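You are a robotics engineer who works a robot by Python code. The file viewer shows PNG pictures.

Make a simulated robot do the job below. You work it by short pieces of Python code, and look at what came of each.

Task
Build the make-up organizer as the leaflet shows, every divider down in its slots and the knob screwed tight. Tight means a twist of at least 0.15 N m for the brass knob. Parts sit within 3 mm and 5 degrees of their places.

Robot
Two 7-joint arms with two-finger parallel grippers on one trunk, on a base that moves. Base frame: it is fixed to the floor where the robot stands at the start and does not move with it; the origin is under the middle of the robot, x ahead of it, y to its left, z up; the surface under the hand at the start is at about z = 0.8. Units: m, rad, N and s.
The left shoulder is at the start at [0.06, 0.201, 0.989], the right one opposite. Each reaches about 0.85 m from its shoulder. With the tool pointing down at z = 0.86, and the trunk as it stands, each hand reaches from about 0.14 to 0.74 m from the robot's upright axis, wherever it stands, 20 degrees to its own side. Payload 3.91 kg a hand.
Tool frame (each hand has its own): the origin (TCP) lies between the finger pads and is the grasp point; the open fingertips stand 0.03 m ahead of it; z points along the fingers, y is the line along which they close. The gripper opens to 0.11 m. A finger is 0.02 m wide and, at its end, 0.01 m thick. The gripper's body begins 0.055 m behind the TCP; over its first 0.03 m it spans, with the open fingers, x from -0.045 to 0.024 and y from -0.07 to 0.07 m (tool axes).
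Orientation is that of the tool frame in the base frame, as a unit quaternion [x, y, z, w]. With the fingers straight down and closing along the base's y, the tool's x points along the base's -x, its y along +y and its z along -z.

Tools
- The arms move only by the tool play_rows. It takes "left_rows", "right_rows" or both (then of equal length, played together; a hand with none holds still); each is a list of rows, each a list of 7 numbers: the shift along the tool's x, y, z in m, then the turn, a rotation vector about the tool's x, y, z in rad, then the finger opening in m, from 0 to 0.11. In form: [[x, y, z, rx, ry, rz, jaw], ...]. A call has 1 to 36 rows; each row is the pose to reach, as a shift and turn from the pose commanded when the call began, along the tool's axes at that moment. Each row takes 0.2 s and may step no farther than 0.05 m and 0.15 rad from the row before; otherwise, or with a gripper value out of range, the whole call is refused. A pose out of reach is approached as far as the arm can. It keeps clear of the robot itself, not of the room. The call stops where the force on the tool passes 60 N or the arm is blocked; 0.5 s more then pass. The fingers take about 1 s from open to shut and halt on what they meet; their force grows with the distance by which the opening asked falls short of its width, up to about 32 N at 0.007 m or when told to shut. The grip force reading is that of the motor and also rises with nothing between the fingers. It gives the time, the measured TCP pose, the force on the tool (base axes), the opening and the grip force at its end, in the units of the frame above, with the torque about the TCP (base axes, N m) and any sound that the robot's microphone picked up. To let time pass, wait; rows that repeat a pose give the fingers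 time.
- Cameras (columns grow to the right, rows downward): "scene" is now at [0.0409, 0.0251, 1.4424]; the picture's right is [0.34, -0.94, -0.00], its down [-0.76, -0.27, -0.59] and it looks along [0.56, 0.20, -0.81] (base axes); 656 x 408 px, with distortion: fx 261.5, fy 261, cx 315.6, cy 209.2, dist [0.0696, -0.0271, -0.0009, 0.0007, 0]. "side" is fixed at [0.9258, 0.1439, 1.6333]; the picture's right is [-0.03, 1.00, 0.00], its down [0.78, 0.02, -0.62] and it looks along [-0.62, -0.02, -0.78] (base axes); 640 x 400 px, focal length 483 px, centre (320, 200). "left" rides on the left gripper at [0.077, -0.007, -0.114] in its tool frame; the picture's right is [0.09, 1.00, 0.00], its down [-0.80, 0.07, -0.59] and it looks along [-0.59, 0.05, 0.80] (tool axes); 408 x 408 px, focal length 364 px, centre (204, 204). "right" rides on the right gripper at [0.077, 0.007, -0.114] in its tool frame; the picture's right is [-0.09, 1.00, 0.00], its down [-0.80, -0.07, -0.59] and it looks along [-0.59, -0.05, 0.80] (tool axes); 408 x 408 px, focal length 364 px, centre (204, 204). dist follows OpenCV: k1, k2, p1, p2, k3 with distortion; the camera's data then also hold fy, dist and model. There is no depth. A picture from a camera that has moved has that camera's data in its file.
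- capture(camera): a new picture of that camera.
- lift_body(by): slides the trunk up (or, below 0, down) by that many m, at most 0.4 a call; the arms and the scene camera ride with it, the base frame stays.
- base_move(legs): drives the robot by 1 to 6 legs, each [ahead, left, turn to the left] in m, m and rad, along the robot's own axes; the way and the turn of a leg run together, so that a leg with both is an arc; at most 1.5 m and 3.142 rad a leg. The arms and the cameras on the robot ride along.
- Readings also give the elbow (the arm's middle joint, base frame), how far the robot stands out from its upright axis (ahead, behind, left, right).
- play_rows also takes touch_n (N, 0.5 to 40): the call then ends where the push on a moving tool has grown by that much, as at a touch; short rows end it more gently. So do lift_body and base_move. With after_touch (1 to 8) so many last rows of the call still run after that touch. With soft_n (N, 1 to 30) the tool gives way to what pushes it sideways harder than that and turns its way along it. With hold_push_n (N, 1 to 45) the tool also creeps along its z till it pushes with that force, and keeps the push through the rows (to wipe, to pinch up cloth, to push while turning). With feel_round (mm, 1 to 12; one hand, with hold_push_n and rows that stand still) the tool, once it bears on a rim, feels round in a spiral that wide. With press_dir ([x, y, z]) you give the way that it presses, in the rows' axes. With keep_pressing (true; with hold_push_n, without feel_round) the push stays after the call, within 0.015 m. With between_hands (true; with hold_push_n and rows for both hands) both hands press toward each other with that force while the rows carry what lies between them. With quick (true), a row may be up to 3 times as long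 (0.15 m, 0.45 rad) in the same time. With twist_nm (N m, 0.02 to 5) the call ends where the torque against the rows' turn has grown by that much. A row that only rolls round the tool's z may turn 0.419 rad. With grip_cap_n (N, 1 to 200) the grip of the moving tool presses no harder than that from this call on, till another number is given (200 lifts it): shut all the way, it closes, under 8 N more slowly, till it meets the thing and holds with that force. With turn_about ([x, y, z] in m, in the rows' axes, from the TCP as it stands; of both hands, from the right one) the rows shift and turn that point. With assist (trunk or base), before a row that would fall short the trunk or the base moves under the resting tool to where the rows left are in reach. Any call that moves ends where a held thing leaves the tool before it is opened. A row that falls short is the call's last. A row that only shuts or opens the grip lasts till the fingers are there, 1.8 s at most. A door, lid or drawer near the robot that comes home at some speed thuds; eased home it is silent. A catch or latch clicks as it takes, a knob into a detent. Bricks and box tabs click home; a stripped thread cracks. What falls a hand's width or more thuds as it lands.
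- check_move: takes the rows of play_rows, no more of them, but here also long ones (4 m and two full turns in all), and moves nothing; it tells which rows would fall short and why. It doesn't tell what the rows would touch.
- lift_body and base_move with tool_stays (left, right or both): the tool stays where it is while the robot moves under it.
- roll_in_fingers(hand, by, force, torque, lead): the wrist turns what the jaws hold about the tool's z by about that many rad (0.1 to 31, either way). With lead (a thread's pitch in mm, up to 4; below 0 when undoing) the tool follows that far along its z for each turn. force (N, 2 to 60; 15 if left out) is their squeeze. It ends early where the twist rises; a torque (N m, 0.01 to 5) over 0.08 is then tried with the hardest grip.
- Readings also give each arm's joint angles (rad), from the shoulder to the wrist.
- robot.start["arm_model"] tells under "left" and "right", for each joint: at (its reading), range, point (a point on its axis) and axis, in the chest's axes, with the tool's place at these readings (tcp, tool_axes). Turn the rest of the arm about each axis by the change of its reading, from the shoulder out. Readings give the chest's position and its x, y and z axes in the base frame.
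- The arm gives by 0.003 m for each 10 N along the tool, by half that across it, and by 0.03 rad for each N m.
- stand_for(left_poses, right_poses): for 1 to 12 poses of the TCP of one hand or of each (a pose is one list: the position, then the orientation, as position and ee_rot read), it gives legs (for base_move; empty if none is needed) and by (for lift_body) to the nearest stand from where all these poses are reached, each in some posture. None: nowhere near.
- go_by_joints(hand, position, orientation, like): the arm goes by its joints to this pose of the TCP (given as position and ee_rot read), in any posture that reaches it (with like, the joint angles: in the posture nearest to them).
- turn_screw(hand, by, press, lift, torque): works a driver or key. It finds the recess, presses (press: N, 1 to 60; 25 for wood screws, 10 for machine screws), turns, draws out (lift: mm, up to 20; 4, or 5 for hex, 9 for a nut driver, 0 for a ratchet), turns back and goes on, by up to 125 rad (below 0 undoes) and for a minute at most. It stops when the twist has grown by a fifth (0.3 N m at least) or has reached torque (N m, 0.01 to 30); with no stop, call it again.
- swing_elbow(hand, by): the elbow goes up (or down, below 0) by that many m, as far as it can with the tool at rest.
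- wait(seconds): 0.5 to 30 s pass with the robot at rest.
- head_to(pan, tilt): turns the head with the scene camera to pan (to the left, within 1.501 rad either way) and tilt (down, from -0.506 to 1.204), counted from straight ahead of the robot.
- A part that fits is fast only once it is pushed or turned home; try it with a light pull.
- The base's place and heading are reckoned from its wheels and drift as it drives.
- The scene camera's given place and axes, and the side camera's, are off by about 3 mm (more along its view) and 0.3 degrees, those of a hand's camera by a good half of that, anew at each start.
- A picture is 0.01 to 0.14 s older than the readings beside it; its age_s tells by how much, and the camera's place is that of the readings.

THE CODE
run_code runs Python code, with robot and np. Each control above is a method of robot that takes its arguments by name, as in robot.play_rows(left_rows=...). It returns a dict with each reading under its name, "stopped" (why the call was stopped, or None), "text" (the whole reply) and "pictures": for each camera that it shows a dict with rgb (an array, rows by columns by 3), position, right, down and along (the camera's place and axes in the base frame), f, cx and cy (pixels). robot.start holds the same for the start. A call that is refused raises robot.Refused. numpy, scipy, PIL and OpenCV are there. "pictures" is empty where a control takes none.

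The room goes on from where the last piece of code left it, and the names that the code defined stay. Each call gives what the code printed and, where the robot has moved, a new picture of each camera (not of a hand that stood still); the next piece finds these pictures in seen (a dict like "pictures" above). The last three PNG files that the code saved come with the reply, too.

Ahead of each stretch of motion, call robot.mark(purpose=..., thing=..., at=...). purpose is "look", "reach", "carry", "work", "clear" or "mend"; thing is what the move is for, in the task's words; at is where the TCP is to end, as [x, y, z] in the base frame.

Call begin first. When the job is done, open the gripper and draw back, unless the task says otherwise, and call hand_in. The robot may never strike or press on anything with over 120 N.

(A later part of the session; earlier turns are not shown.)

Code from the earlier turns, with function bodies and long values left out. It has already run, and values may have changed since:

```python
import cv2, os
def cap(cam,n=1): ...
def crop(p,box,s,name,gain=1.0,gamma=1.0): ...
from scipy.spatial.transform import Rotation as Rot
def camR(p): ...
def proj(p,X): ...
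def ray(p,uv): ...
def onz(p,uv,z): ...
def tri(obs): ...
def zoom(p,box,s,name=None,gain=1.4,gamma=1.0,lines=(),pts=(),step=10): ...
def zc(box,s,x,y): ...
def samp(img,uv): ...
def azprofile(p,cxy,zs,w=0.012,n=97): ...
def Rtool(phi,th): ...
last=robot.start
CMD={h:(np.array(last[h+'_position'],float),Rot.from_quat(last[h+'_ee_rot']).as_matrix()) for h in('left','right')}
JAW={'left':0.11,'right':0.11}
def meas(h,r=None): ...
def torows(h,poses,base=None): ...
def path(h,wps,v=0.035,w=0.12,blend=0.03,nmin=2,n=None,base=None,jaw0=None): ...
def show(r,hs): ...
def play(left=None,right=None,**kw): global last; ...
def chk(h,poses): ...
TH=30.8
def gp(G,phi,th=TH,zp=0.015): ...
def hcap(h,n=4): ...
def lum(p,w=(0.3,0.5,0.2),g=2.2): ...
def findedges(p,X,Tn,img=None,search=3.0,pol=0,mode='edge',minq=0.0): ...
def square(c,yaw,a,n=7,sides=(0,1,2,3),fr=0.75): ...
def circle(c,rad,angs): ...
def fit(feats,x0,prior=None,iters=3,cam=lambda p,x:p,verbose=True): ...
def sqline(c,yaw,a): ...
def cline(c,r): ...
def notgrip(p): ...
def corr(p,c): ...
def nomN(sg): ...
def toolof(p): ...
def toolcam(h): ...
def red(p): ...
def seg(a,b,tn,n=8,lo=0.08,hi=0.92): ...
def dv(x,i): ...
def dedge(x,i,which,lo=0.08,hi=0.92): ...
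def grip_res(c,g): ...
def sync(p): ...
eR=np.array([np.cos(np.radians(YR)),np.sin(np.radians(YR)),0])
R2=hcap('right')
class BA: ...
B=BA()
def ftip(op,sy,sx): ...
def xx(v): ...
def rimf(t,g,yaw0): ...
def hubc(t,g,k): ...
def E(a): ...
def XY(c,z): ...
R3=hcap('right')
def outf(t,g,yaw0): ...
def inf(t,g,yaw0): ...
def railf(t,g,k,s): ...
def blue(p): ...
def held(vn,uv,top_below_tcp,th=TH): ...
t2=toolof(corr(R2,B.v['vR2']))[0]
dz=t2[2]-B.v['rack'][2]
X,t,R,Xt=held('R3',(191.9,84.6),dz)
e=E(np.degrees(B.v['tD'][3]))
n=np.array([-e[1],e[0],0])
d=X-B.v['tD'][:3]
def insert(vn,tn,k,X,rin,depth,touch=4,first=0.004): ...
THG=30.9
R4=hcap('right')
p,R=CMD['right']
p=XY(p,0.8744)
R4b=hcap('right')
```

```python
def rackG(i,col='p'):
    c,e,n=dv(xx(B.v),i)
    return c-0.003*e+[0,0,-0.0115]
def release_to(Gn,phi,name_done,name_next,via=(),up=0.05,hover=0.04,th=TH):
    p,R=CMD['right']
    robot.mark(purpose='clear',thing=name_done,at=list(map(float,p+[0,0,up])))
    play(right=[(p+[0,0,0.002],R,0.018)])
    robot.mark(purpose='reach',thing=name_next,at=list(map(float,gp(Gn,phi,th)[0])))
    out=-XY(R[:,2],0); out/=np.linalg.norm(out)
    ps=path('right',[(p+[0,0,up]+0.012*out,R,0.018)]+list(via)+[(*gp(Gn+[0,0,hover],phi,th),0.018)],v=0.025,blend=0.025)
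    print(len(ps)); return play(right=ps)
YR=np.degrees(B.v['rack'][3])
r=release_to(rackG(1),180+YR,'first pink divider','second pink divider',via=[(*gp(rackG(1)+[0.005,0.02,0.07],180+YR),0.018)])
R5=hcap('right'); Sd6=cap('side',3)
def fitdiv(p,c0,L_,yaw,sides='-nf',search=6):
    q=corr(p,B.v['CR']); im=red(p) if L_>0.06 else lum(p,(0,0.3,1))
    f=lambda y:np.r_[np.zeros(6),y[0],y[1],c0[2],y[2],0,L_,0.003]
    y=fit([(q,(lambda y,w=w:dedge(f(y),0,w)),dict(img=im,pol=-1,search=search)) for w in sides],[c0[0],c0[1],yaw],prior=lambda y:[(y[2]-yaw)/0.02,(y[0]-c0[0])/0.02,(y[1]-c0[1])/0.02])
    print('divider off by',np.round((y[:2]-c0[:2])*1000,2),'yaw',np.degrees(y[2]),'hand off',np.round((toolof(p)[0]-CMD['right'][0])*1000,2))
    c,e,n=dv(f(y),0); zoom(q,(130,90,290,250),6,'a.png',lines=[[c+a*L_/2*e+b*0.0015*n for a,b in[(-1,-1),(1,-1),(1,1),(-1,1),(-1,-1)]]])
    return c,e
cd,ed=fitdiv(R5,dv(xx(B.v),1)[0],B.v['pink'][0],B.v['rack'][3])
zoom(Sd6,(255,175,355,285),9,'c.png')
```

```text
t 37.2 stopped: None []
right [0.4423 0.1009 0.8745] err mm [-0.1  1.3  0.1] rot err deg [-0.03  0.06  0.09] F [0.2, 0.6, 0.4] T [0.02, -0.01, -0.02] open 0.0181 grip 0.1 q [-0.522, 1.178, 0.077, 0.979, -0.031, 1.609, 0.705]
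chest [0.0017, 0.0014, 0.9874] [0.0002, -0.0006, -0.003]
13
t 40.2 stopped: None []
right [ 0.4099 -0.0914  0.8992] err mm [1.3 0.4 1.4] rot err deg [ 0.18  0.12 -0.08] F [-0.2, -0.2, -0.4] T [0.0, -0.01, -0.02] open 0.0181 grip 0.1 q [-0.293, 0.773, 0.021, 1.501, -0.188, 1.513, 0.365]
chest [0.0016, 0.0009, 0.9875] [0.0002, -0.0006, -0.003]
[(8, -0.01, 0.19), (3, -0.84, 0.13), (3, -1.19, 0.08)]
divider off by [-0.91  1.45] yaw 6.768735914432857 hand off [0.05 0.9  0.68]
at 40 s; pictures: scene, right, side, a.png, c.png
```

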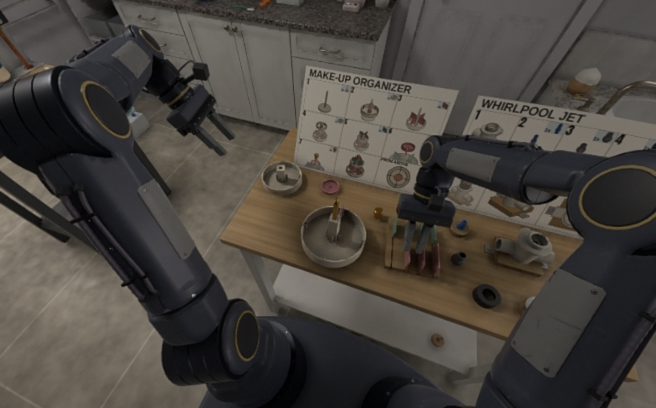

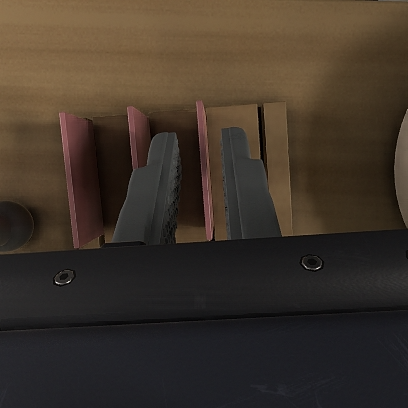

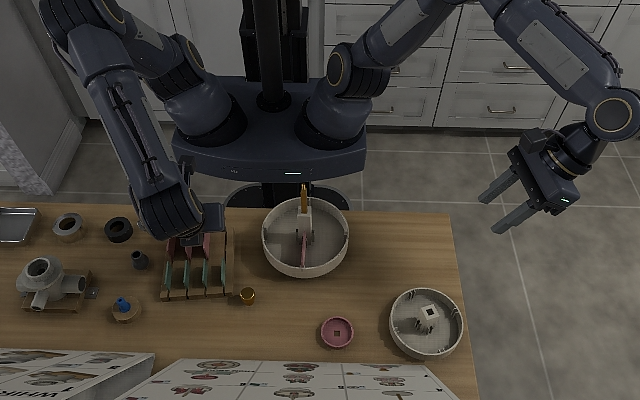

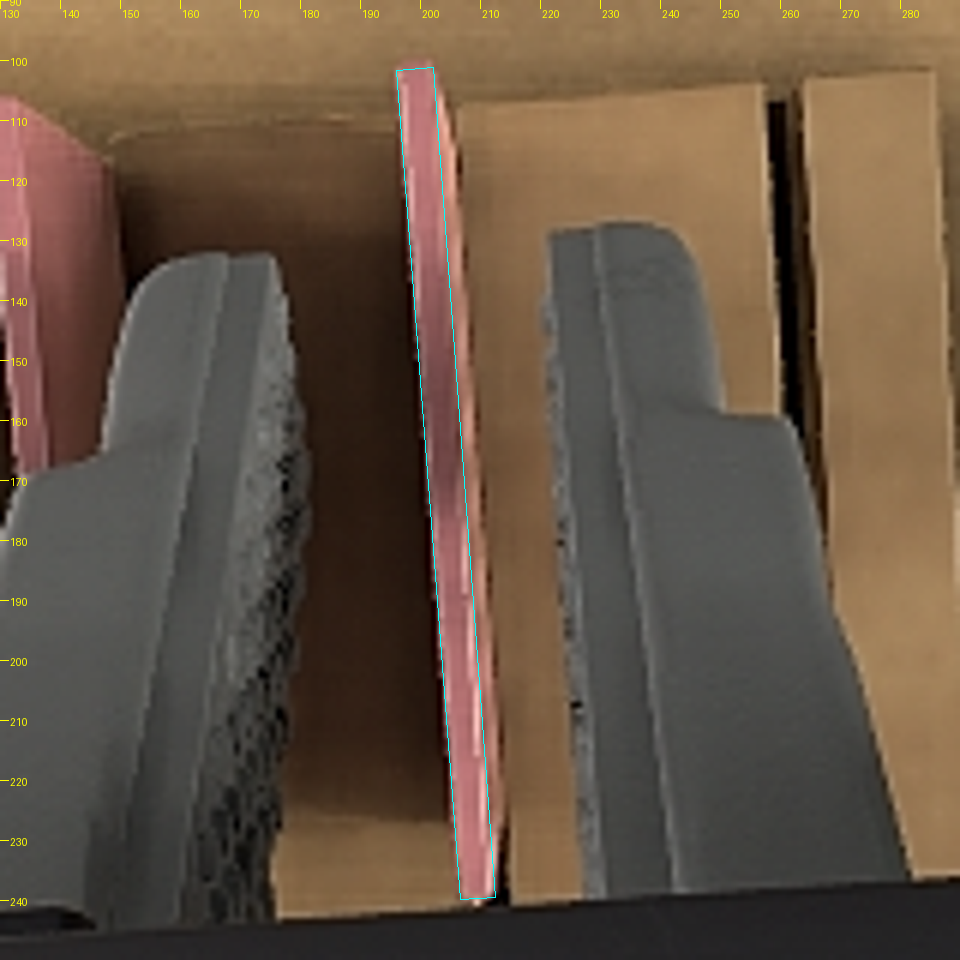

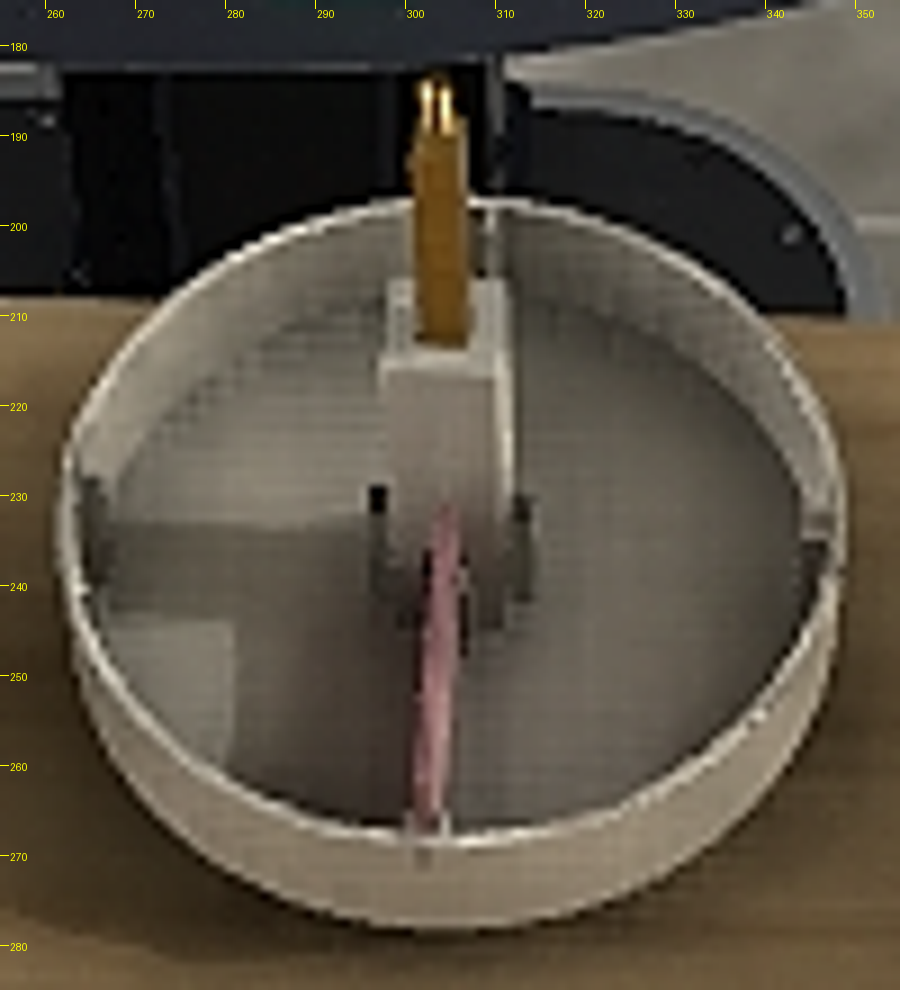

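```python
VS=(6e-4,1e-3)
for n in B.views:
    if n not in('TR','TL'): B.pr['v'+n]=(np.zeros(6),np.array([VS[0]]*3+[VS[1]]*3))
B.view('R5',R5,'CR',VS); im=red(R5)
for i,ws in((1,'-nf'),(2,'n'),(3,'-nf')):
    for w in ws: B.edge('R5',(lambda v,i=i,w=w:dedge(xx(v),i,w,0.05,0.8)),img=im,pol=-1,search=5)
def addtray(n,p,t,g,y0,search=5):
    B.edge(n,rimf(t,g,y0),mode='ridge',search=search,mask=notgrip(p),sig=1.0,img=cv2.GaussianBlur(lum(p),(0,0),2.0))
    B.detect(new=True); B.solve(2)
    B.edge(n,outf(t,g,y0),pol=-1,search=2,mask=notgrip(p),sig=0.6,img=blue(p),minq=0.01)
    B.edge(n,inf(t,g,y0),pol=1,search=2,mask=notgrip(p),sig=0.6,minq=0.02)
    for k in range(4):
        for s in(-1,1): B.edge(n,railf(t,g,k,s),mode='ridge',search=3,mask=notgrip(p),sig=0.6)
B.view('R4',R4,'CR',VS)
for k,uv in[(3,(130.8,42.7)),(0,(222.3,34))]: B.point('R4',hubc('tD','big',k),uv,0.6)
for k,uv in[(3,(175.6,106)),(0,(222,102.2))]: B.point('R4',lambda v,k=k:hubc('tD','big',k)(v)+[0,0,v['big2'][2]],uv,0.6)
addtray('R4',R4,'tD','big',-1.5)
B.run(); B.report(['CL','CR','rack','pink','big','big2','tC','tD']+['v'+n for n in B.views if n[0]=='R'],['R1','R2','R3','R4','R5'])
```

```text
CL [-1.11  0.36  2.03 -2.87  1.31 -1.  ] +- [0.22 0.39 0.6  0.86 0.83 1.46]
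CR [ 1.4   0.4  -0.55 -0.61  1.3   0.41] +- [0.24 0.41 0.59 1.21 0.84 1.12]
rack [399.26 -58.44 857.77 117.58  33.79] +- [0.45 0.36 1.   1.44 0.15]
pink [67.93  3.  ] +- [0.3 0.1]
big [ 83.37 -64.43  11.83] +- [0.21 0.34 0.04]
big2 [ 81.86  84.62 -94.7    3.88] +- [0.21 0.22 1.05 0.04]
tC [391.03 101.03 919.92 -25.16] +- [0.47 0.46 0.79 1.94]
tD [390.82 100.91 919.74 -25.73] +- [0.44 0.38 0.75 1.49]
vRr [ 0.78  0.28 -0.05 -0.16  0.52  0.57] +- [0.39 0.43 0.57 0.91 0.9  0.9 ]
vR1 [-0.15 -0.21  0.47  0.19  0.02  0.23] +- [0.33 0.31 0.34 0.95 0.92 0.82]
vR2 [ 0.05 -0.95 -0.69  0.42  0.14 -0.09] +- [0.33 0.33 0.37 0.97 0.95 0.93]
vR3 [ 0.2   0.33  0.04 -0.42  0.05 -0.64] +- [0.37 0.34 0.38 0.86 0.79 0.87]
vR5 [-0.9   0.45  0.37 -0.19 -0.67 -0.69] +- [0.34 0.33 0.37 0.96 0.96 0.9 ]
vR4 [ 0.4   0.47 -0.33  0.55 -0.14  0.65] +- [0.37 0.33 0.36 0.88 0.84 0.87]
R1 8:-0.01/0.16 3:0.14/0.09 3:0.04/0.05 2:-0.03/0.15 3:-0.29/0.05 8:0.11/0.15 3:0.02/0.08 3:0.19/0.05 8:-0.12/0.17 3:0.25/0.05 3:-0.08/0.05 10:0.05/0.11
R2 7:0.03/0.03 3:0.13/0.00 7:-0.01/0.17 3:-0.07/0.05 2:-0.13/0.04
R3 31:0.17/0.56 35:0.01/0.30 31:-0.11/0.54 3:-0.05/0.05 3:0.01/0.08 3:0.26/0.05 3:0.35/0.05 [ 0.2 -0.1] [0.6 0.3] [-0.3 -0.1] [-0.1 -0.3] [0. 0.] [-0.4  0.3]
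R5 8:0.00/0.19 3:-0.22/0.13 3:-1.39/0.00 3:-0.27/0.05 8:0.03/0.22 3:0.28/0.05 3:0.38/0.00
R4 23:-0.20/0.42 24:0.12/0.26 27:-0.16/0.86 3:-0.22/0.17 3:-0.23/0.21 3:0.01/0.12 3:0.00/0.12 [-0.9  0.3] [1.3 0.2] [ 0. -0.] [-0.1 -0.1]
at 40 s; pictures: none, as the robot has not moved
```

```python
def syncv(vn):
    p=B.views[vn][0]; CMD[p['hand']]=(toolof(corr(p,B.v['v'+vn]))[0],CMD[p['hand']][1])
def grasp(G,phi,th=TH):
    p,R=gp(G,phi,th); print('shift',np.round((p-CMD['right'][0])*1000,1))
    ps=path('right',[(p+[0,0,0.026],R,0.018),(p,R,0.018)],v=0.015,blend=0.01)
    return play(right=ps+[(p,R,0.0)])
syncv('R5'); YR=np.degrees(B.v['rack'][3])
grasp(rackG(1),180+YR)
R6=hcap('right')
B.view('R6',R6,'CR',VS); im=red(R6)
for i in(2,3):
    for w in '-n': B.edge('R6',(lambda v,i=i,w=w:dedge(xx(v),i,w,0.05,0.75)),img=im,pol=-1,search=6)
B.run(); B.report(['vR6'],['R6'])
dz=toolof(corr(R6,B.v['vR6']))[0][2]-B.v['rack'][2]; print('tcp above top',dz,toolof(corr(R2,B.v['vR2']))[0][2]-B.v['rack'][2])
assert 0.001<last['right_opening']<0.004
TY=np.degrees(B.v['tD'][3]); C1=B.v['tD'][:3].copy()
al=TY-90; Gh=XY(C1+0.047*E(al),0.906)
robot.mark(purpose='carry',thing='second pink divider',at=list(map(float,gp(XY(C1+0.044*E(al),0.863),al+180)[0])))
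p,R=CMD['right']
ps=path('right',[(p+[0,0,0.065],R,0),(*gp(XY(C1+0.085*E(al),0.915),al+190),0),(*gp(Gh,al+180),0)],v=0.022,blend=0.025)
print(len(ps),chk('right',ps))
r=play(right=ps)
R7=hcap('right')
zoom(R7,(0,0,408,300),3,'a.png',step=20)
zoom(R7,(140,0,260,140),8,'b.png')
```

```text
shift [ -1.3   0.5 -39. ]
t 42.2 stopped: None []
right [ 0.4074 -0.0899  0.8595] err mm [-0.5  1.6  0.3] rot err deg [ 0.14  0.34 -0.12] F [0.5, -0.3, 1.4] T [-0.08, 0.01, -0.03] open 0.002 grip 32.0 q [-0.276, 0.84, 0.01, 1.529, -0.201, 1.419, 0.363]
chest [0.0016, 0.0008, 0.9875] [0.0002, -0.0006, -0.003]
vR6 [-0.22 -0.17 -0.31  0.38 -0.14 -0.67] +- [0.31 0.31 0.41 0.97 0.97 0.92]
R6 8:-0.03/0.25 3:-0.04/0.00 8:0.03/0.27 3:0.05/0.00
tcp above top 0.001377168679127183 -1.300152022720713e-05
20 every row is in reach
t 46.7 stopped: None []
right [0.3906 0.0458 0.9175] err mm [ 1.2 -0.5 -1.4] rot err deg [-0.03  0.33 -0.04] F [-0.4, 0.2, 0.0] T [0.02, 0.01, 0.0] open 0.002 grip 31.7 q [-0.616, 0.529, -0.175, 1.932, 0.433, 0.635, 1.723]
chest [0.0013, 0.001, 0.9875] [0.0002, -0.0006, -0.003]
at 47 s; pictures: scene, right, side, a.png, b.png
```

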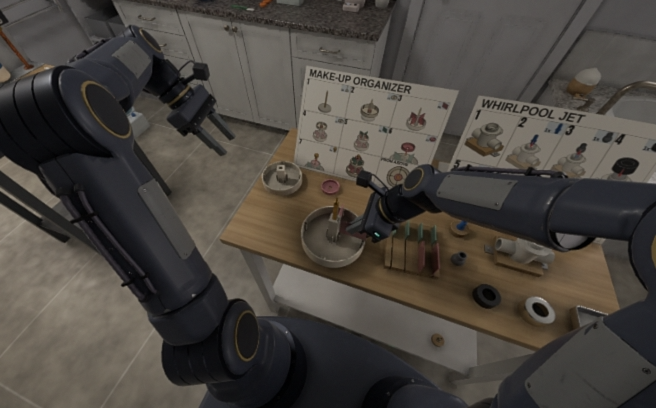

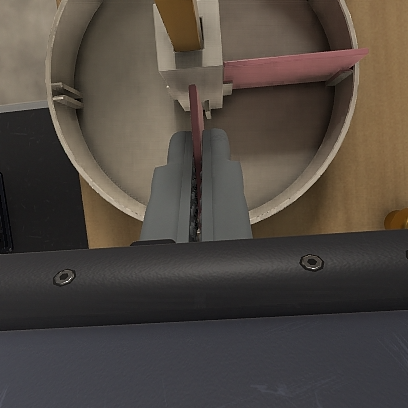

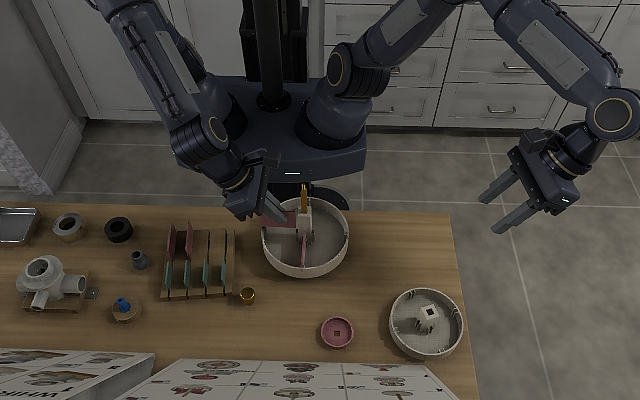

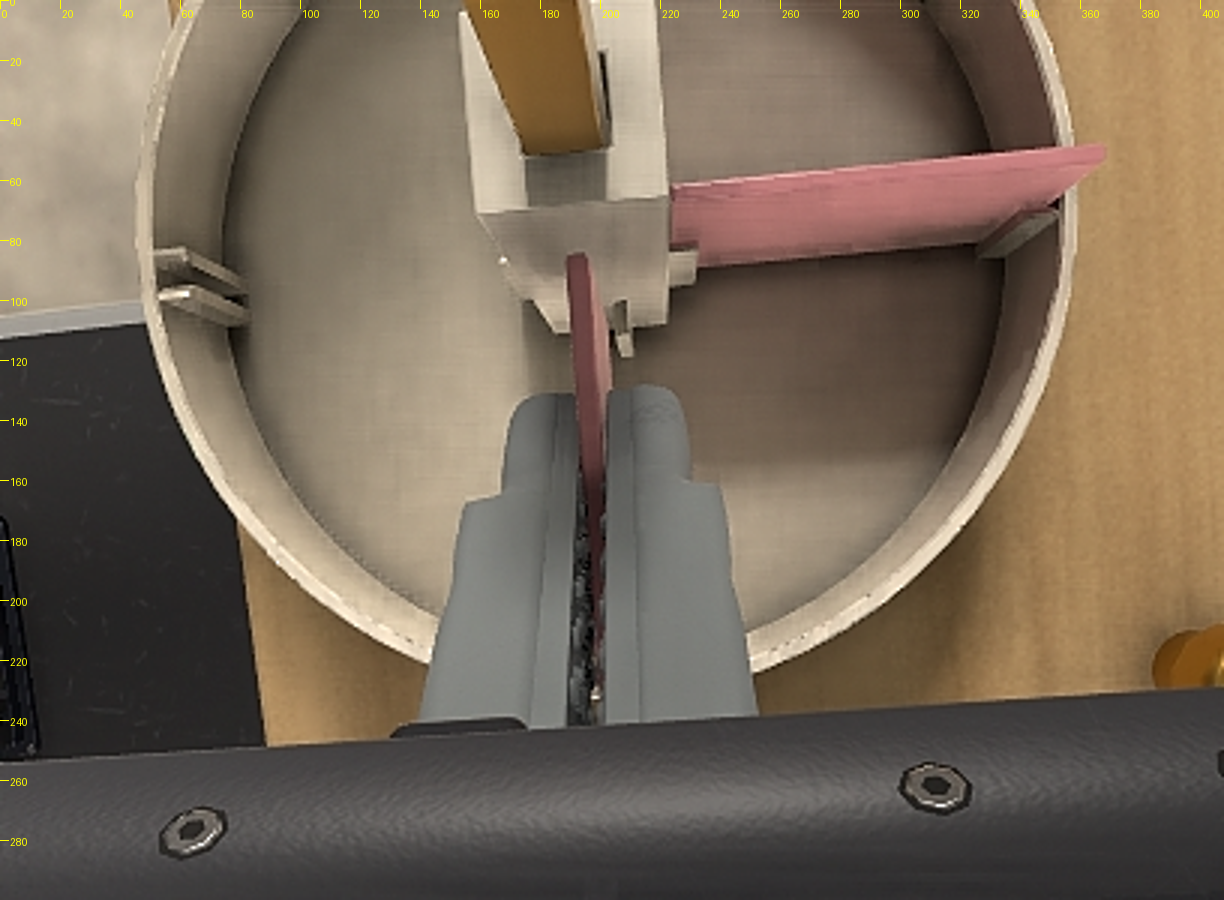

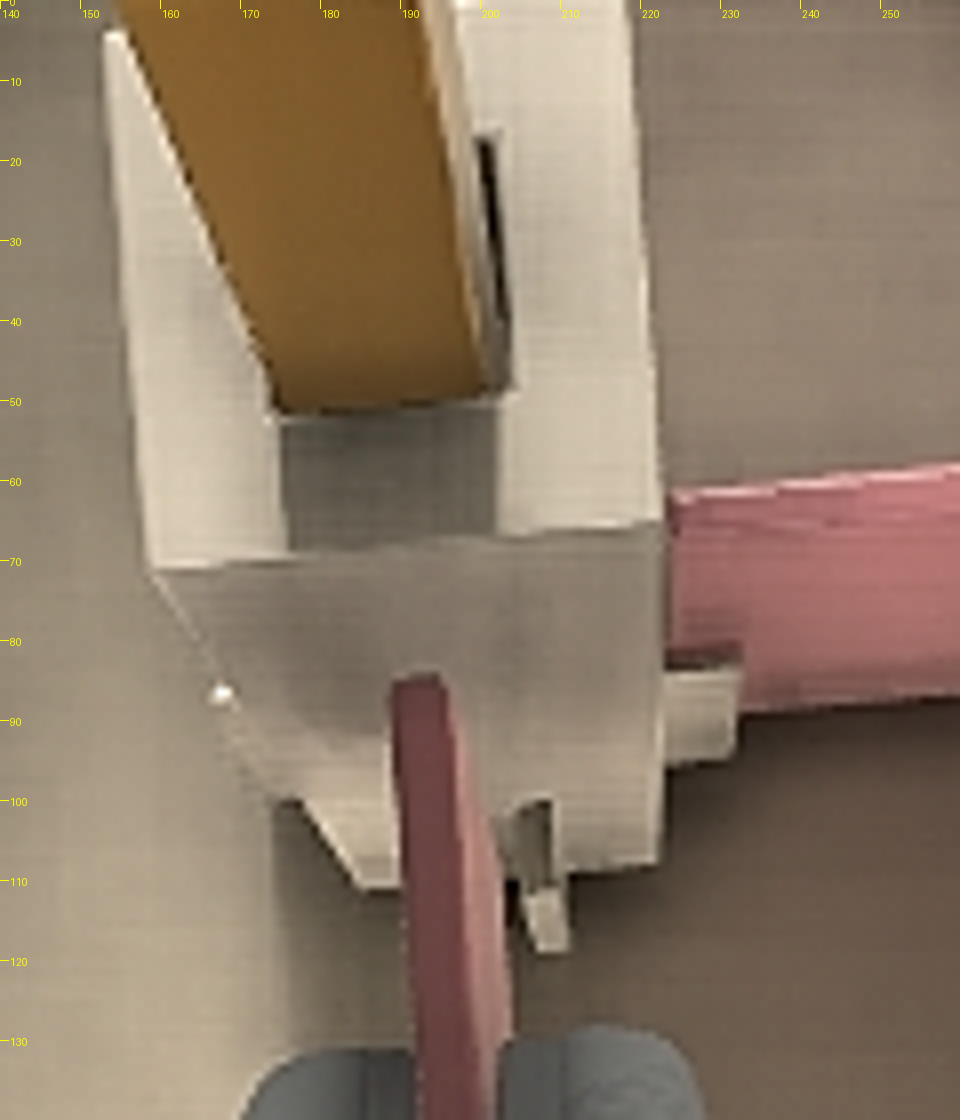

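```python
def notpink(p):
    a=p['rgbf']; M=((a[...,0]>1.35*a[...,1])&(a[...,2]>0.85*a[...,1]))|((a[...,1]>1.08*a[...,0])&(a[...,1]>a[...,2]))
    M=cv2.dilate(cv2.erode(M.astype(np.uint8),np.ones((2,2))),np.ones((7,7))); g=notgrip(p)
    return lambda m:g(m)&(M[np.clip(m[:,1],0,407).astype(int),np.clip(m[:,0],0,407).astype(int)]==0)
def addtray(n,p,t,g,y0,search=4):
    mk=notpink(p)
    B.solve(2)
    B.edge(n,rimf(t,g,y0),mode='ridge',search=search,mask=mk,sig=1.0,img=cv2.GaussianBlur(lum(p),(0,0),2.0))
    B.detect(new=True); B.solve(2)
    B.edge(n,outf(t,g,y0),pol=-1,search=2,mask=mk,sig=0.6,img=blue(p),minq=0.01)
    B.edge(n,inf(t,g,y0),pol=1,search=2,mask=mk,sig=0.6,minq=0.02)
    for k in range(4):
        for s in(-1,1): B.edge(n,railf(t,g,k,s),mode='ridge',search=3,mask=mk,sig=0.6)
def hover(n,p,t,tprev,g,k,top,bot,uv,dz):
    B.view(n,p,'CR',VS); B.par(t,B.v[tprev].copy()); B.X.append(lambda v:(v[t]-v[tprev])/[3e-4,3e-4,1e-4,0.01])
    for j,q in top: B.point(n,hubc(t,g,(k+j)%4),q,0.5)   # j: -1 near left, 0 near right, 1 far right, 2 far left
    for j,q in bot: B.point(n,lambda v,j=j:hubc(t,g,(k+j)%4)(v)+[0,0,v[g+'2'][2]],q,0.6)
    addtray(n,p,t,g,np.degrees(B.v[t][3])); B.run(); B.report(['CR',g,g+'2',t,'v'+n],[n])
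    X,tt,R,Xt=held(n,uv,dz); e=E(np.degrees(B.v[t][3])+90*k); nn=np.array([-e[1],e[0],0]); d=X-B.v[t][:3]
    print('in tool',np.round(Xt*1000,2),'z',X[2],'radial',d@e,'lateral',d@nn,'yaw err',np.degrees(R[:,1]@e),'lean',np.degrees(R[2,1]),'tilt',np.degrees(np.arcsin(R[2,0])))
    return X
X=hover('R7',R7,'tE','tD','big',3,[(-1,(158.6,71.2)),(0,(222.5,64.8)),(2,(152.9,3.9))],[(-1,(184.8,111.1)),(0,(222.3,107.7))],(192.2,84.6),dz)
print(np.degrees(np.arcsin(toolof(R6)[1][2,0])),np.degrees(np.arcsin(R6['R'][2,0])))
```

```text
CR [ 1.51  0.55 -0.61 -0.22  0.89  0.4 ] +- [0.22 0.35 0.58 1.14 0.75 1.11]
big [ 83.37 -64.41  11.83] +- [0.2  0.32 0.04]
big2 [ 81.87  84.63 -94.93   3.88] +- [0.2  0.21 0.93 0.04]
tE [390.89 101.13 919.72 -24.54] +- [0.4  0.4  0.73 2.35]
vR7 [ 0.1   0.31 -0.07  0.02 -0.47 -0.03] +- [0.41 0.45 0.34 0.86 0.81 0.99]
R7 30:0.06/0.27 33:-0.02/0.32 32:-0.09/0.59 3:-0.02/0.05 3:-0.03/0.19 [ 0.1 -0.1] [0.3 0.2] [-0.1  0.1] [ 0.1 -0.3] [ 0.3 -0.2]
in tool [32.67  0.1  21.08] z 0.9171667888058552 radial 0.0171829040468362 lateral -5.8128528469071485e-05 yaw err 0.19254016556522877 lean -0.34084891974483145 tilt 30.80459413698987
31.01244308497614 31.123860130498844
at 47 s; pictures: none, as the robot has not moved
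```

```python
def insert(vn,tn,k,X,rin,ztop,touch=6,first=0.003,over=0.002):
    p=B.views[vn][0]; t,R=toolof(corr(p,B.v['v'+vn])); CMD['right']=(t,R)
    al=np.degrees(B.v[tn][3])+90*k
    Rn=Rtool(al+180,THG); Xt=R.T@(X-t)
    tn_=XY(B.v[tn][:3]+rin*E(al),X[2])-Rn@Xt; depth=X[2]-ztop+over
    print('shift mm',np.round((tn_-t)*1000,2),'turn',np.round(np.degrees(Rot.from_matrix(Rn@R.T).as_rotvec()),2))
    n=int(np.ceil((depth-first)/0.004))
    ps=[(t+(tn_-t)*0.7-[0,0,first/4],Rn,0)]+[(tn_-[0,0,d],Rn,0) for d in np.linspace(first,depth,n+1)]
    r=play(right=ps,touch_n=touch)
    if r['stopped']: CMD['right']=(XY(tn_,r['right_position'][2]),Rn)
    print('top now about',X[2]-(p['tcp'][2]-r['right_position'][2]))
    return r
THG=31.0
r=insert('R7','tE',3,X,0.0128,0.8752)
R8=hcap('right'); print(X[2]-(CMD['right'][0][2]*0+toolof(R7)[0][2]-toolof(R8)[0][2]))
zoom(R8,(0,0,408,300),3,'a.png',step=20)
```

```text
shift mm [ 0.29  4.37 -0.13] turn [ 0.19 -0.35  0.19]
t 50.1 stopped: stopped in row 13 (right hand): the force on the tool changed by as much as was asked; the commanded pose now lies on the row's line, as far along as the tool got []
right [0.3888 0.0527 0.8769] err mm [-0.7  3.2  2.5] rot err deg [-0.06 -0.16 -0.15] F [0.2, -2.6, 0.4] T [-0.06, 0.0, -0.02] open 0.002 grip 32.1 q [-0.552, 0.62, -0.117, 1.965, 0.492, 0.508, 1.627]
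chest [0.0014, 0.0008, 0.9874] [0.0002, -0.0006, -0.003]
CMD resynced
top now about 0.8765667888058553
0.8755867877020806
at 50 s; pictures: scene, right, side, a.png
```

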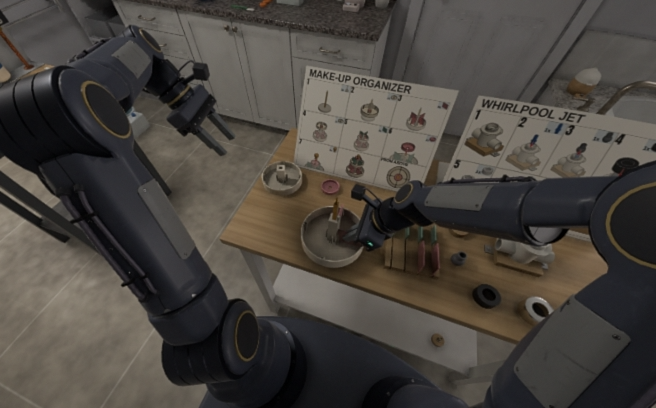

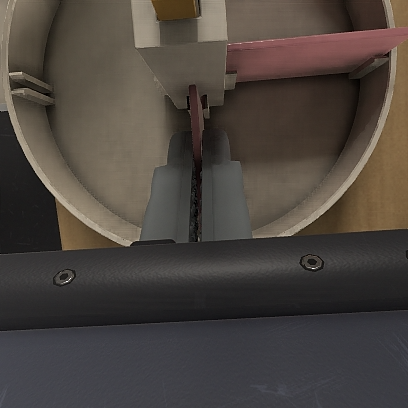

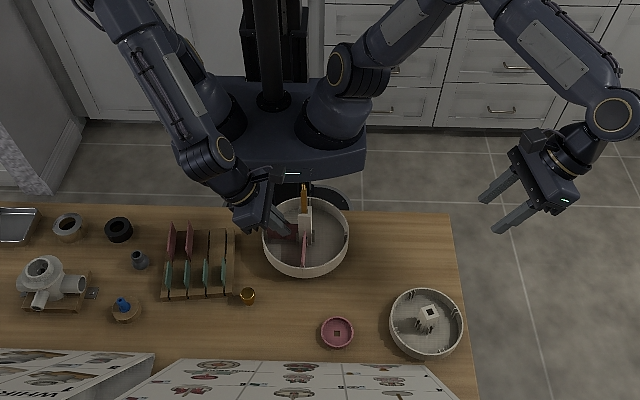

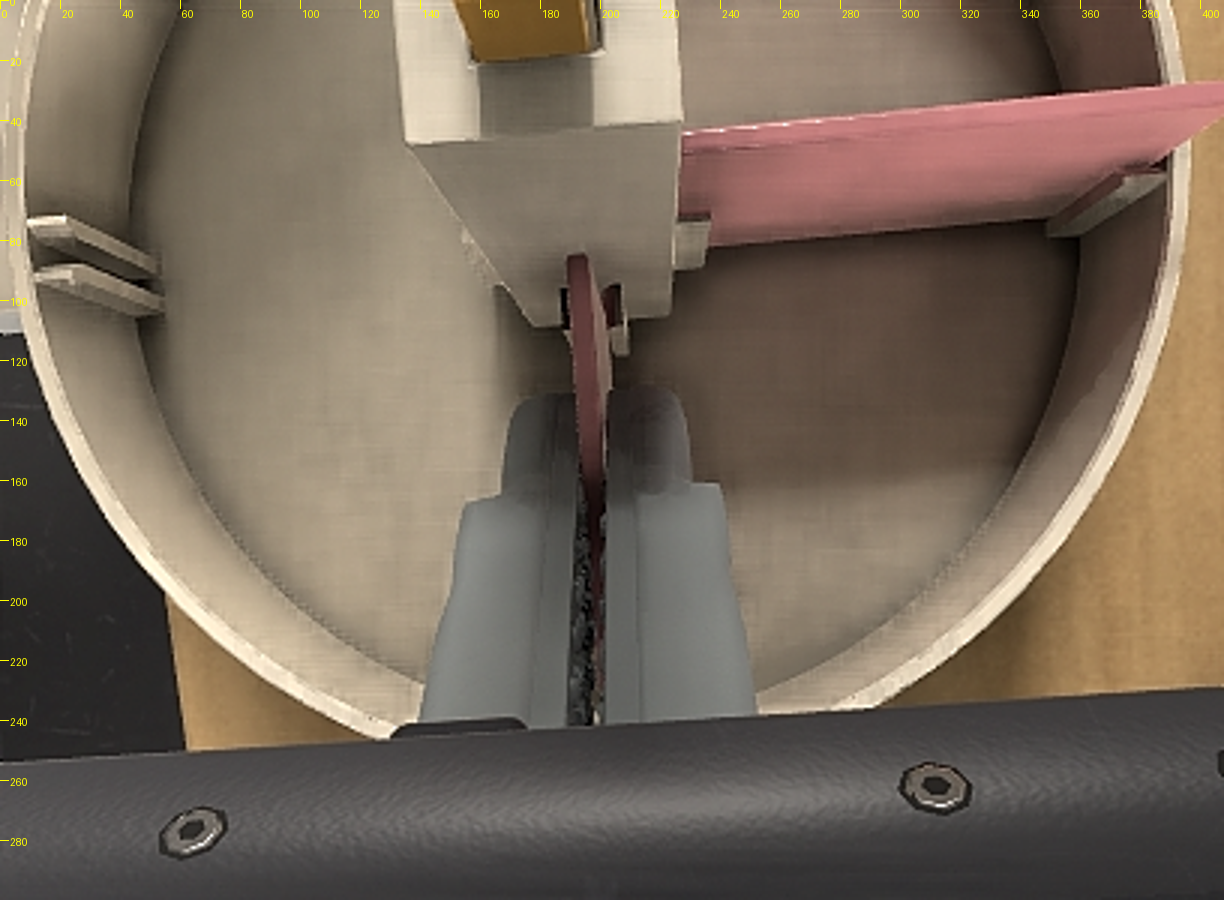

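```python
def boxd(q,lo,hi): return np.linalg.norm(np.maximum(0,np.maximum(np.array(lo)-q,q-np.array(hi))),axis=1).min()
def clear(ps,pts,h='right',L_=0):
    out={}
    full=[(CMD[h][0],CMD[h][1],JAW[h])]+list(ps)
    for i,(p,R,j) in enumerate(full):
        q=(pts-p)@R
        d={'body':boxd(q,[-0.047,-0.072,-0.11],[0.026,0.072,-0.055]),'wrist':boxd(q,[-0.05,-0.05,-0.26],[0.05,0.05,-0.11]),'cam':boxd(q,[0.055,-0.03,-0.15],[0.11,0.03,-0.10]),'fing':boxd(q,[-0.012,-j/2-0.018,-0.055],[0.012,j/2+0.018,0.03])}
        for k in d:
            if k not in out or d[k]<out[k][0]: out[k]=(round(d[k],3),i)
    return out
RODP=np.array([[0.391,0.101,z] for z in np.linspace(0.85,1.002,30)])
r=release_to(rackG(2),180+YR,'second pink divider','third pink divider',via=[(*gp(rackG(2)+[0.0,0.015,0.065],175+YR),0.018)])
R9=hcap('right'); Sd7=cap('side',3)
def rackview(n,p,items,search=6):
    B.view(n,p,'CR',VS); im=red(p)
    for i,ws in items:
        for w in ws: B.edge(n,(lambda v,i=i,w=w:dedge(xx(v),i,w,0.05,0.75)),img=im,pol=-1,search=search)
    B.run(); B.report(['rack','pink','v'+n],[n])
zoom(corr(R9,B.v['CR']),(60,70,360,260),4,'a.png',pts=[dv(xx(B.v),2)[0]-0.034*eR])
zoom(Sd7,(255,175,355,285),9,'c.png')
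```

```text
t 50.9 stopped: None []
right [0.3896 0.0527 0.8797] err mm [0.1 3.2 0.8] rot err deg [ 0.02 -0.21  0.34] F [-0.6, 0.5, 1.0] T [-0.02, 0.0, 0.03] open 0.0179 grip 0.1 q [-0.555, 0.623, -0.12, 1.955, 0.487, 0.522, 1.628]
chest [0.0013, 0.0011, 0.9875] [0.0002, -0.0006, -0.003]
19
t 55.2 stopped: None []
right [ 0.4119 -0.1224  0.8991] err mm [-0.   2.6  0.2] rot err deg [ 0.38 -0.34  0.18] F [-0.4, 0.0, 0.4] T [-0.04, -0.01, -0.01] open 0.0179 grip 0.1 q [-0.246, 0.737, 0.002, 1.525, -0.218, 1.508, 0.304]
chest [0.0016, 0.0008, 0.9875] [0.0002, -0.0006, -0.003]
at 55 s; pictures: scene, right, side, a.png, c.png
```

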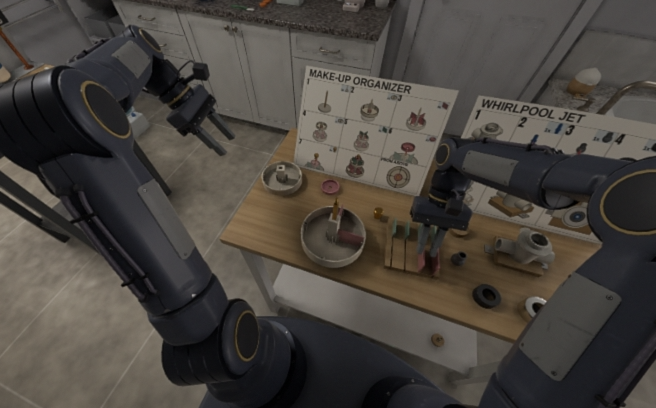

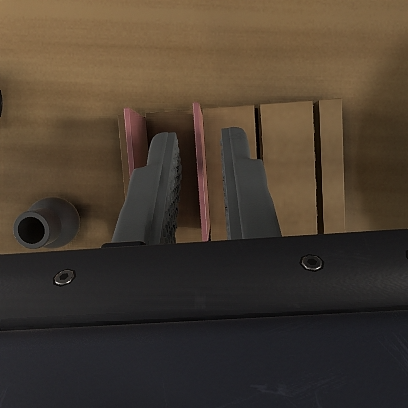

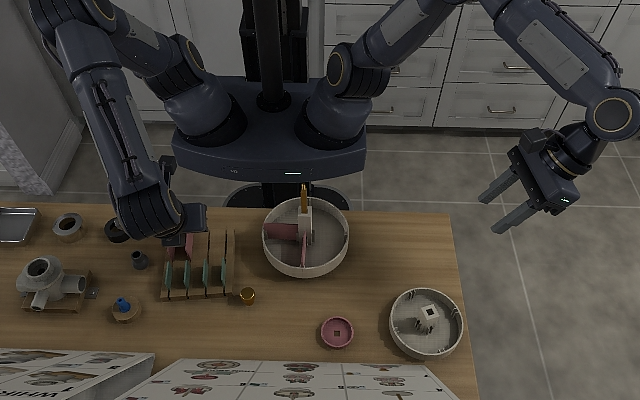

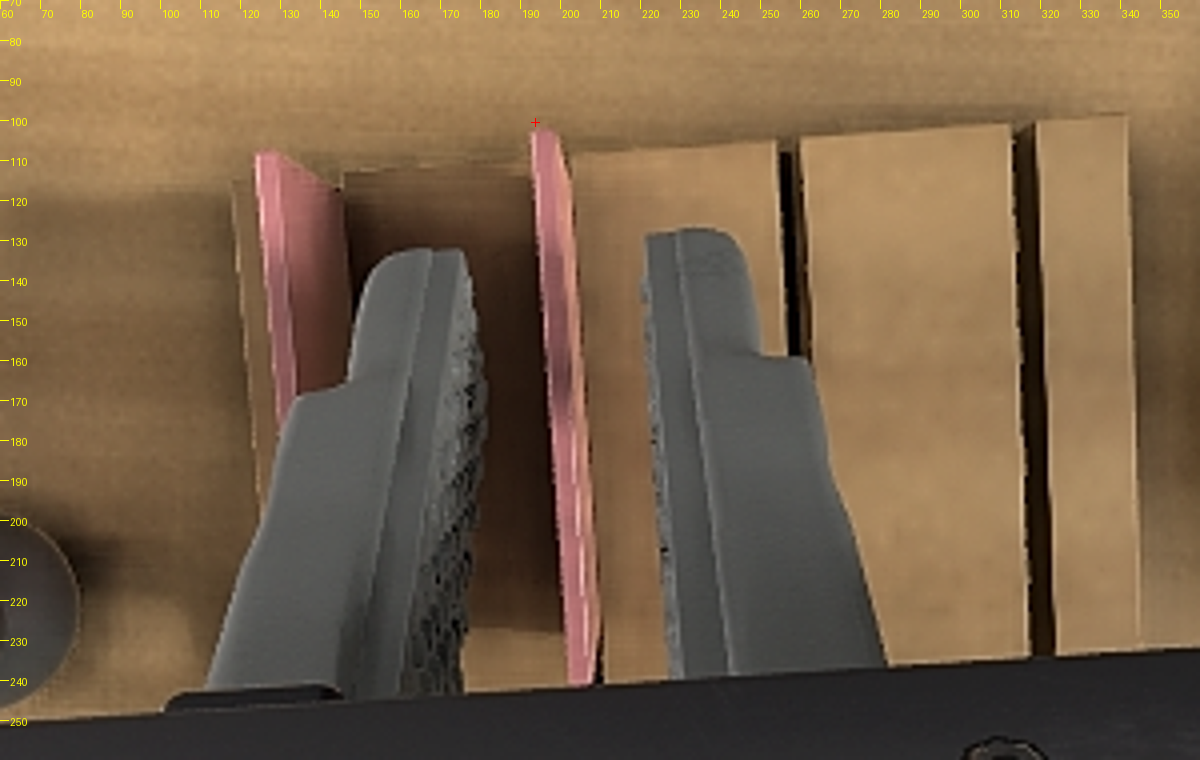

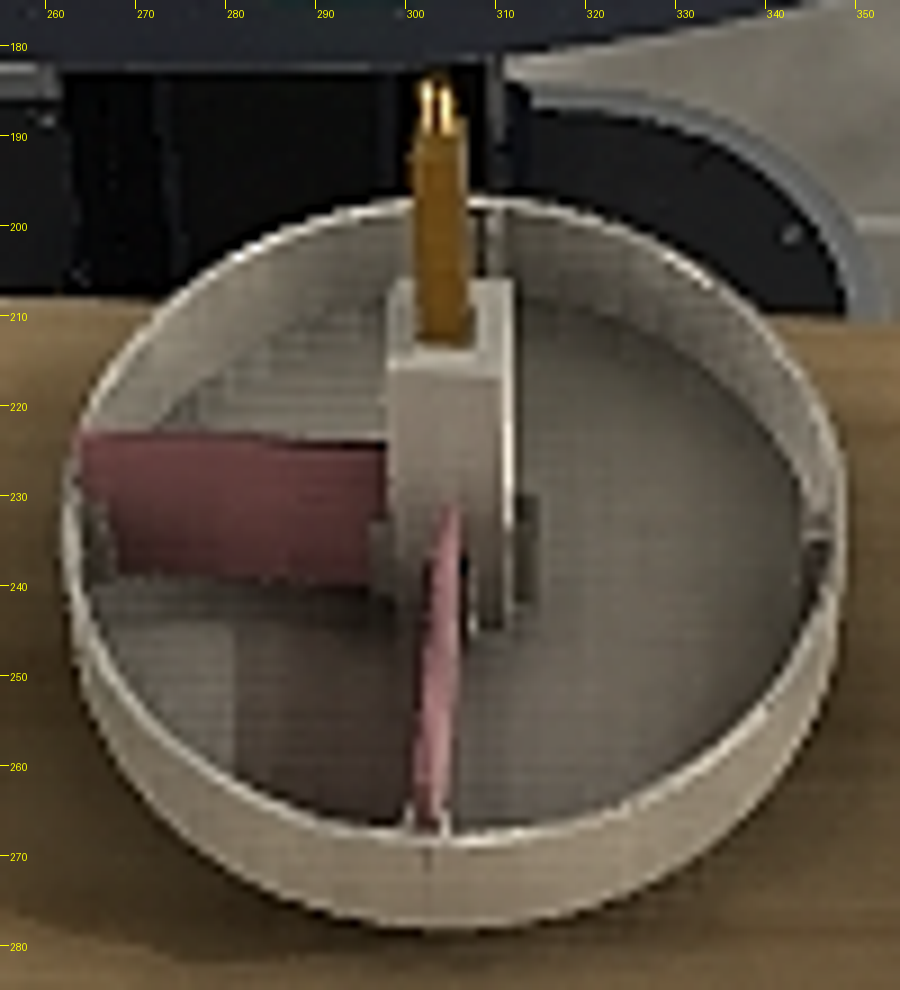

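```python
rackview('R9',R9,[(2,'-n'),(3,'n')])
def syncv(vn,rot=0.7):
    p=B.views[vn][0]; t,R=toolof(corr(p,B.v['v'+vn])); R0=CMD[p['hand']][1]
    print('sync',np.round((t-CMD[p['hand']][0])*1000,1),np.round(np.degrees(Rot.from_matrix(R@R0.T).as_rotvec()),2))
    CMD[p['hand']]=(t,Rot.from_rotvec(rot*Rot.from_matrix(R@R0.T).as_rotvec()).as_matrix()@R0)
syncv('R9')
grasp(rackG(2),180+YR)
R10=hcap('right'); rackview('R10',R10,[(3,'-n')])
dz=toolof(corr(R10,B.v['vR10']))[0][2]-B.v['rack'][2]; print('tcp above top',dz)
THG=(np.degrees(np.arcsin(toolof(R10)[1][2,0]))+np.degrees(np.arcsin(R10['R'][2,0])))/2; print(THG)
assert 0.001<last['right_opening']<0.004
TY=np.degrees(B.v['tE'][3]); C1=B.v['tE'][:3]+[0,0.0007,0]
al=TY+180; Gh=XY(C1+0.046*E(al),0.906)
p,R=CMD['right']
ps=path('right',[(p+[0,0,0.065],R,0),(*gp((0.335,-0.02,0.935),320),0),(*gp(XY(C1+0.07*E(al)+[0,-0.03,0],0.935),al+175),0),(*gp(Gh+[-0.001,0,0.026],al+180),0),(*gp(Gh,al+180),0)],v=0.026,w=0.135,blend=0.02)
c=clear(ps,RODP); txt=chk('right',ps); print(len(ps),txt,c)
assert min(v[0] for v in c.values())>0.015 and 'every row' in txt and len(ps)<=36
robot.mark(purpose='carry',thing='third pink divider',at=list(map(float,gp(XY(C1+0.044*E(al),0.863),al+180)[0])))
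r=play(right=ps)
R11=hcap('right')
zoom(R11,(0,0,408,300),3,'a.png',step=20)
zoom(R11,(140,0,260,140),8,'b.png')
```

```text
rack [399.45 -58.22 857.54 117.27  33.82] +- [0.35 0.31 0.9  1.35 0.13]
pink [67.95  3.  ] +- [0.26 0.1 ]
vR9 [-0.44 -0.8  -0.24  0.42 -0.23 -0.04] +- [0.33 0.33 0.58 0.96 0.97 0.96]
R9 8:0.01/0.08 3:0.01/0.08 3:0.05/0.05
sync [ 0.2  1.4 -0.3] [ 0.34 -0.27  0.15]
shift [ -0.1  -1.3 -39.7]
t 57.2 stopped: None []
right [ 0.4128 -0.1249  0.8588] err mm [ 0.8 -0.1 -0.1] rot err deg [-0.24  0.21  0.22] F [-0.1, 0.5, -0.3] T [0.03, 0.0, -0.02] open 0.0021 grip 31.6 q [-0.227, 0.81, -0.014, 1.543, -0.236, 1.424, 0.304]
chest [0.0016, 0.0009, 0.9875] [0.0002, -0.0006, -0.003]
rack [399.47 -58.17 857.51 117.34  33.81] +- [0.35 0.3  0.89 1.34 0.13]
pink [67.94  3.  ] +- [0.26 0.1 ]
vR10 [-0.33 -0.2  -0.16  0.13 -0.13 -0.16] +- [0.32 0.32 0.56 0.98 0.98 0.98]
R10 7:-0.20/0.66 3:0.01/0.05
tcp above top 0.0004545923290413256
31.03513923880343
29 every row is in reach {'body': (np.float64(0.03), 17), 'wrist': (np.float64(0.04), 16), 'cam': (np.float64(0.056), 29), 'fing': (np.float64(0.028), 28)}
t 63.3 stopped: None []
right [0.337  0.1047 0.9176] err mm [-0.3  1.5 -1.3] rot err deg [-0.22  0.06  0.02] F [-0.2, -0.4, -1.2] T [0.0, 0.01, 0.06] open 0.0021 grip 31.7 q [-0.649, 0.757, 0.565, 1.943, -1.243, 1.117, -1.185]
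chest [0.0021, 0.0014, 0.9897] [0.0002, -0.0006, -0.003]
at 63 s; pictures: scene, right, side, a.png, b.png
```

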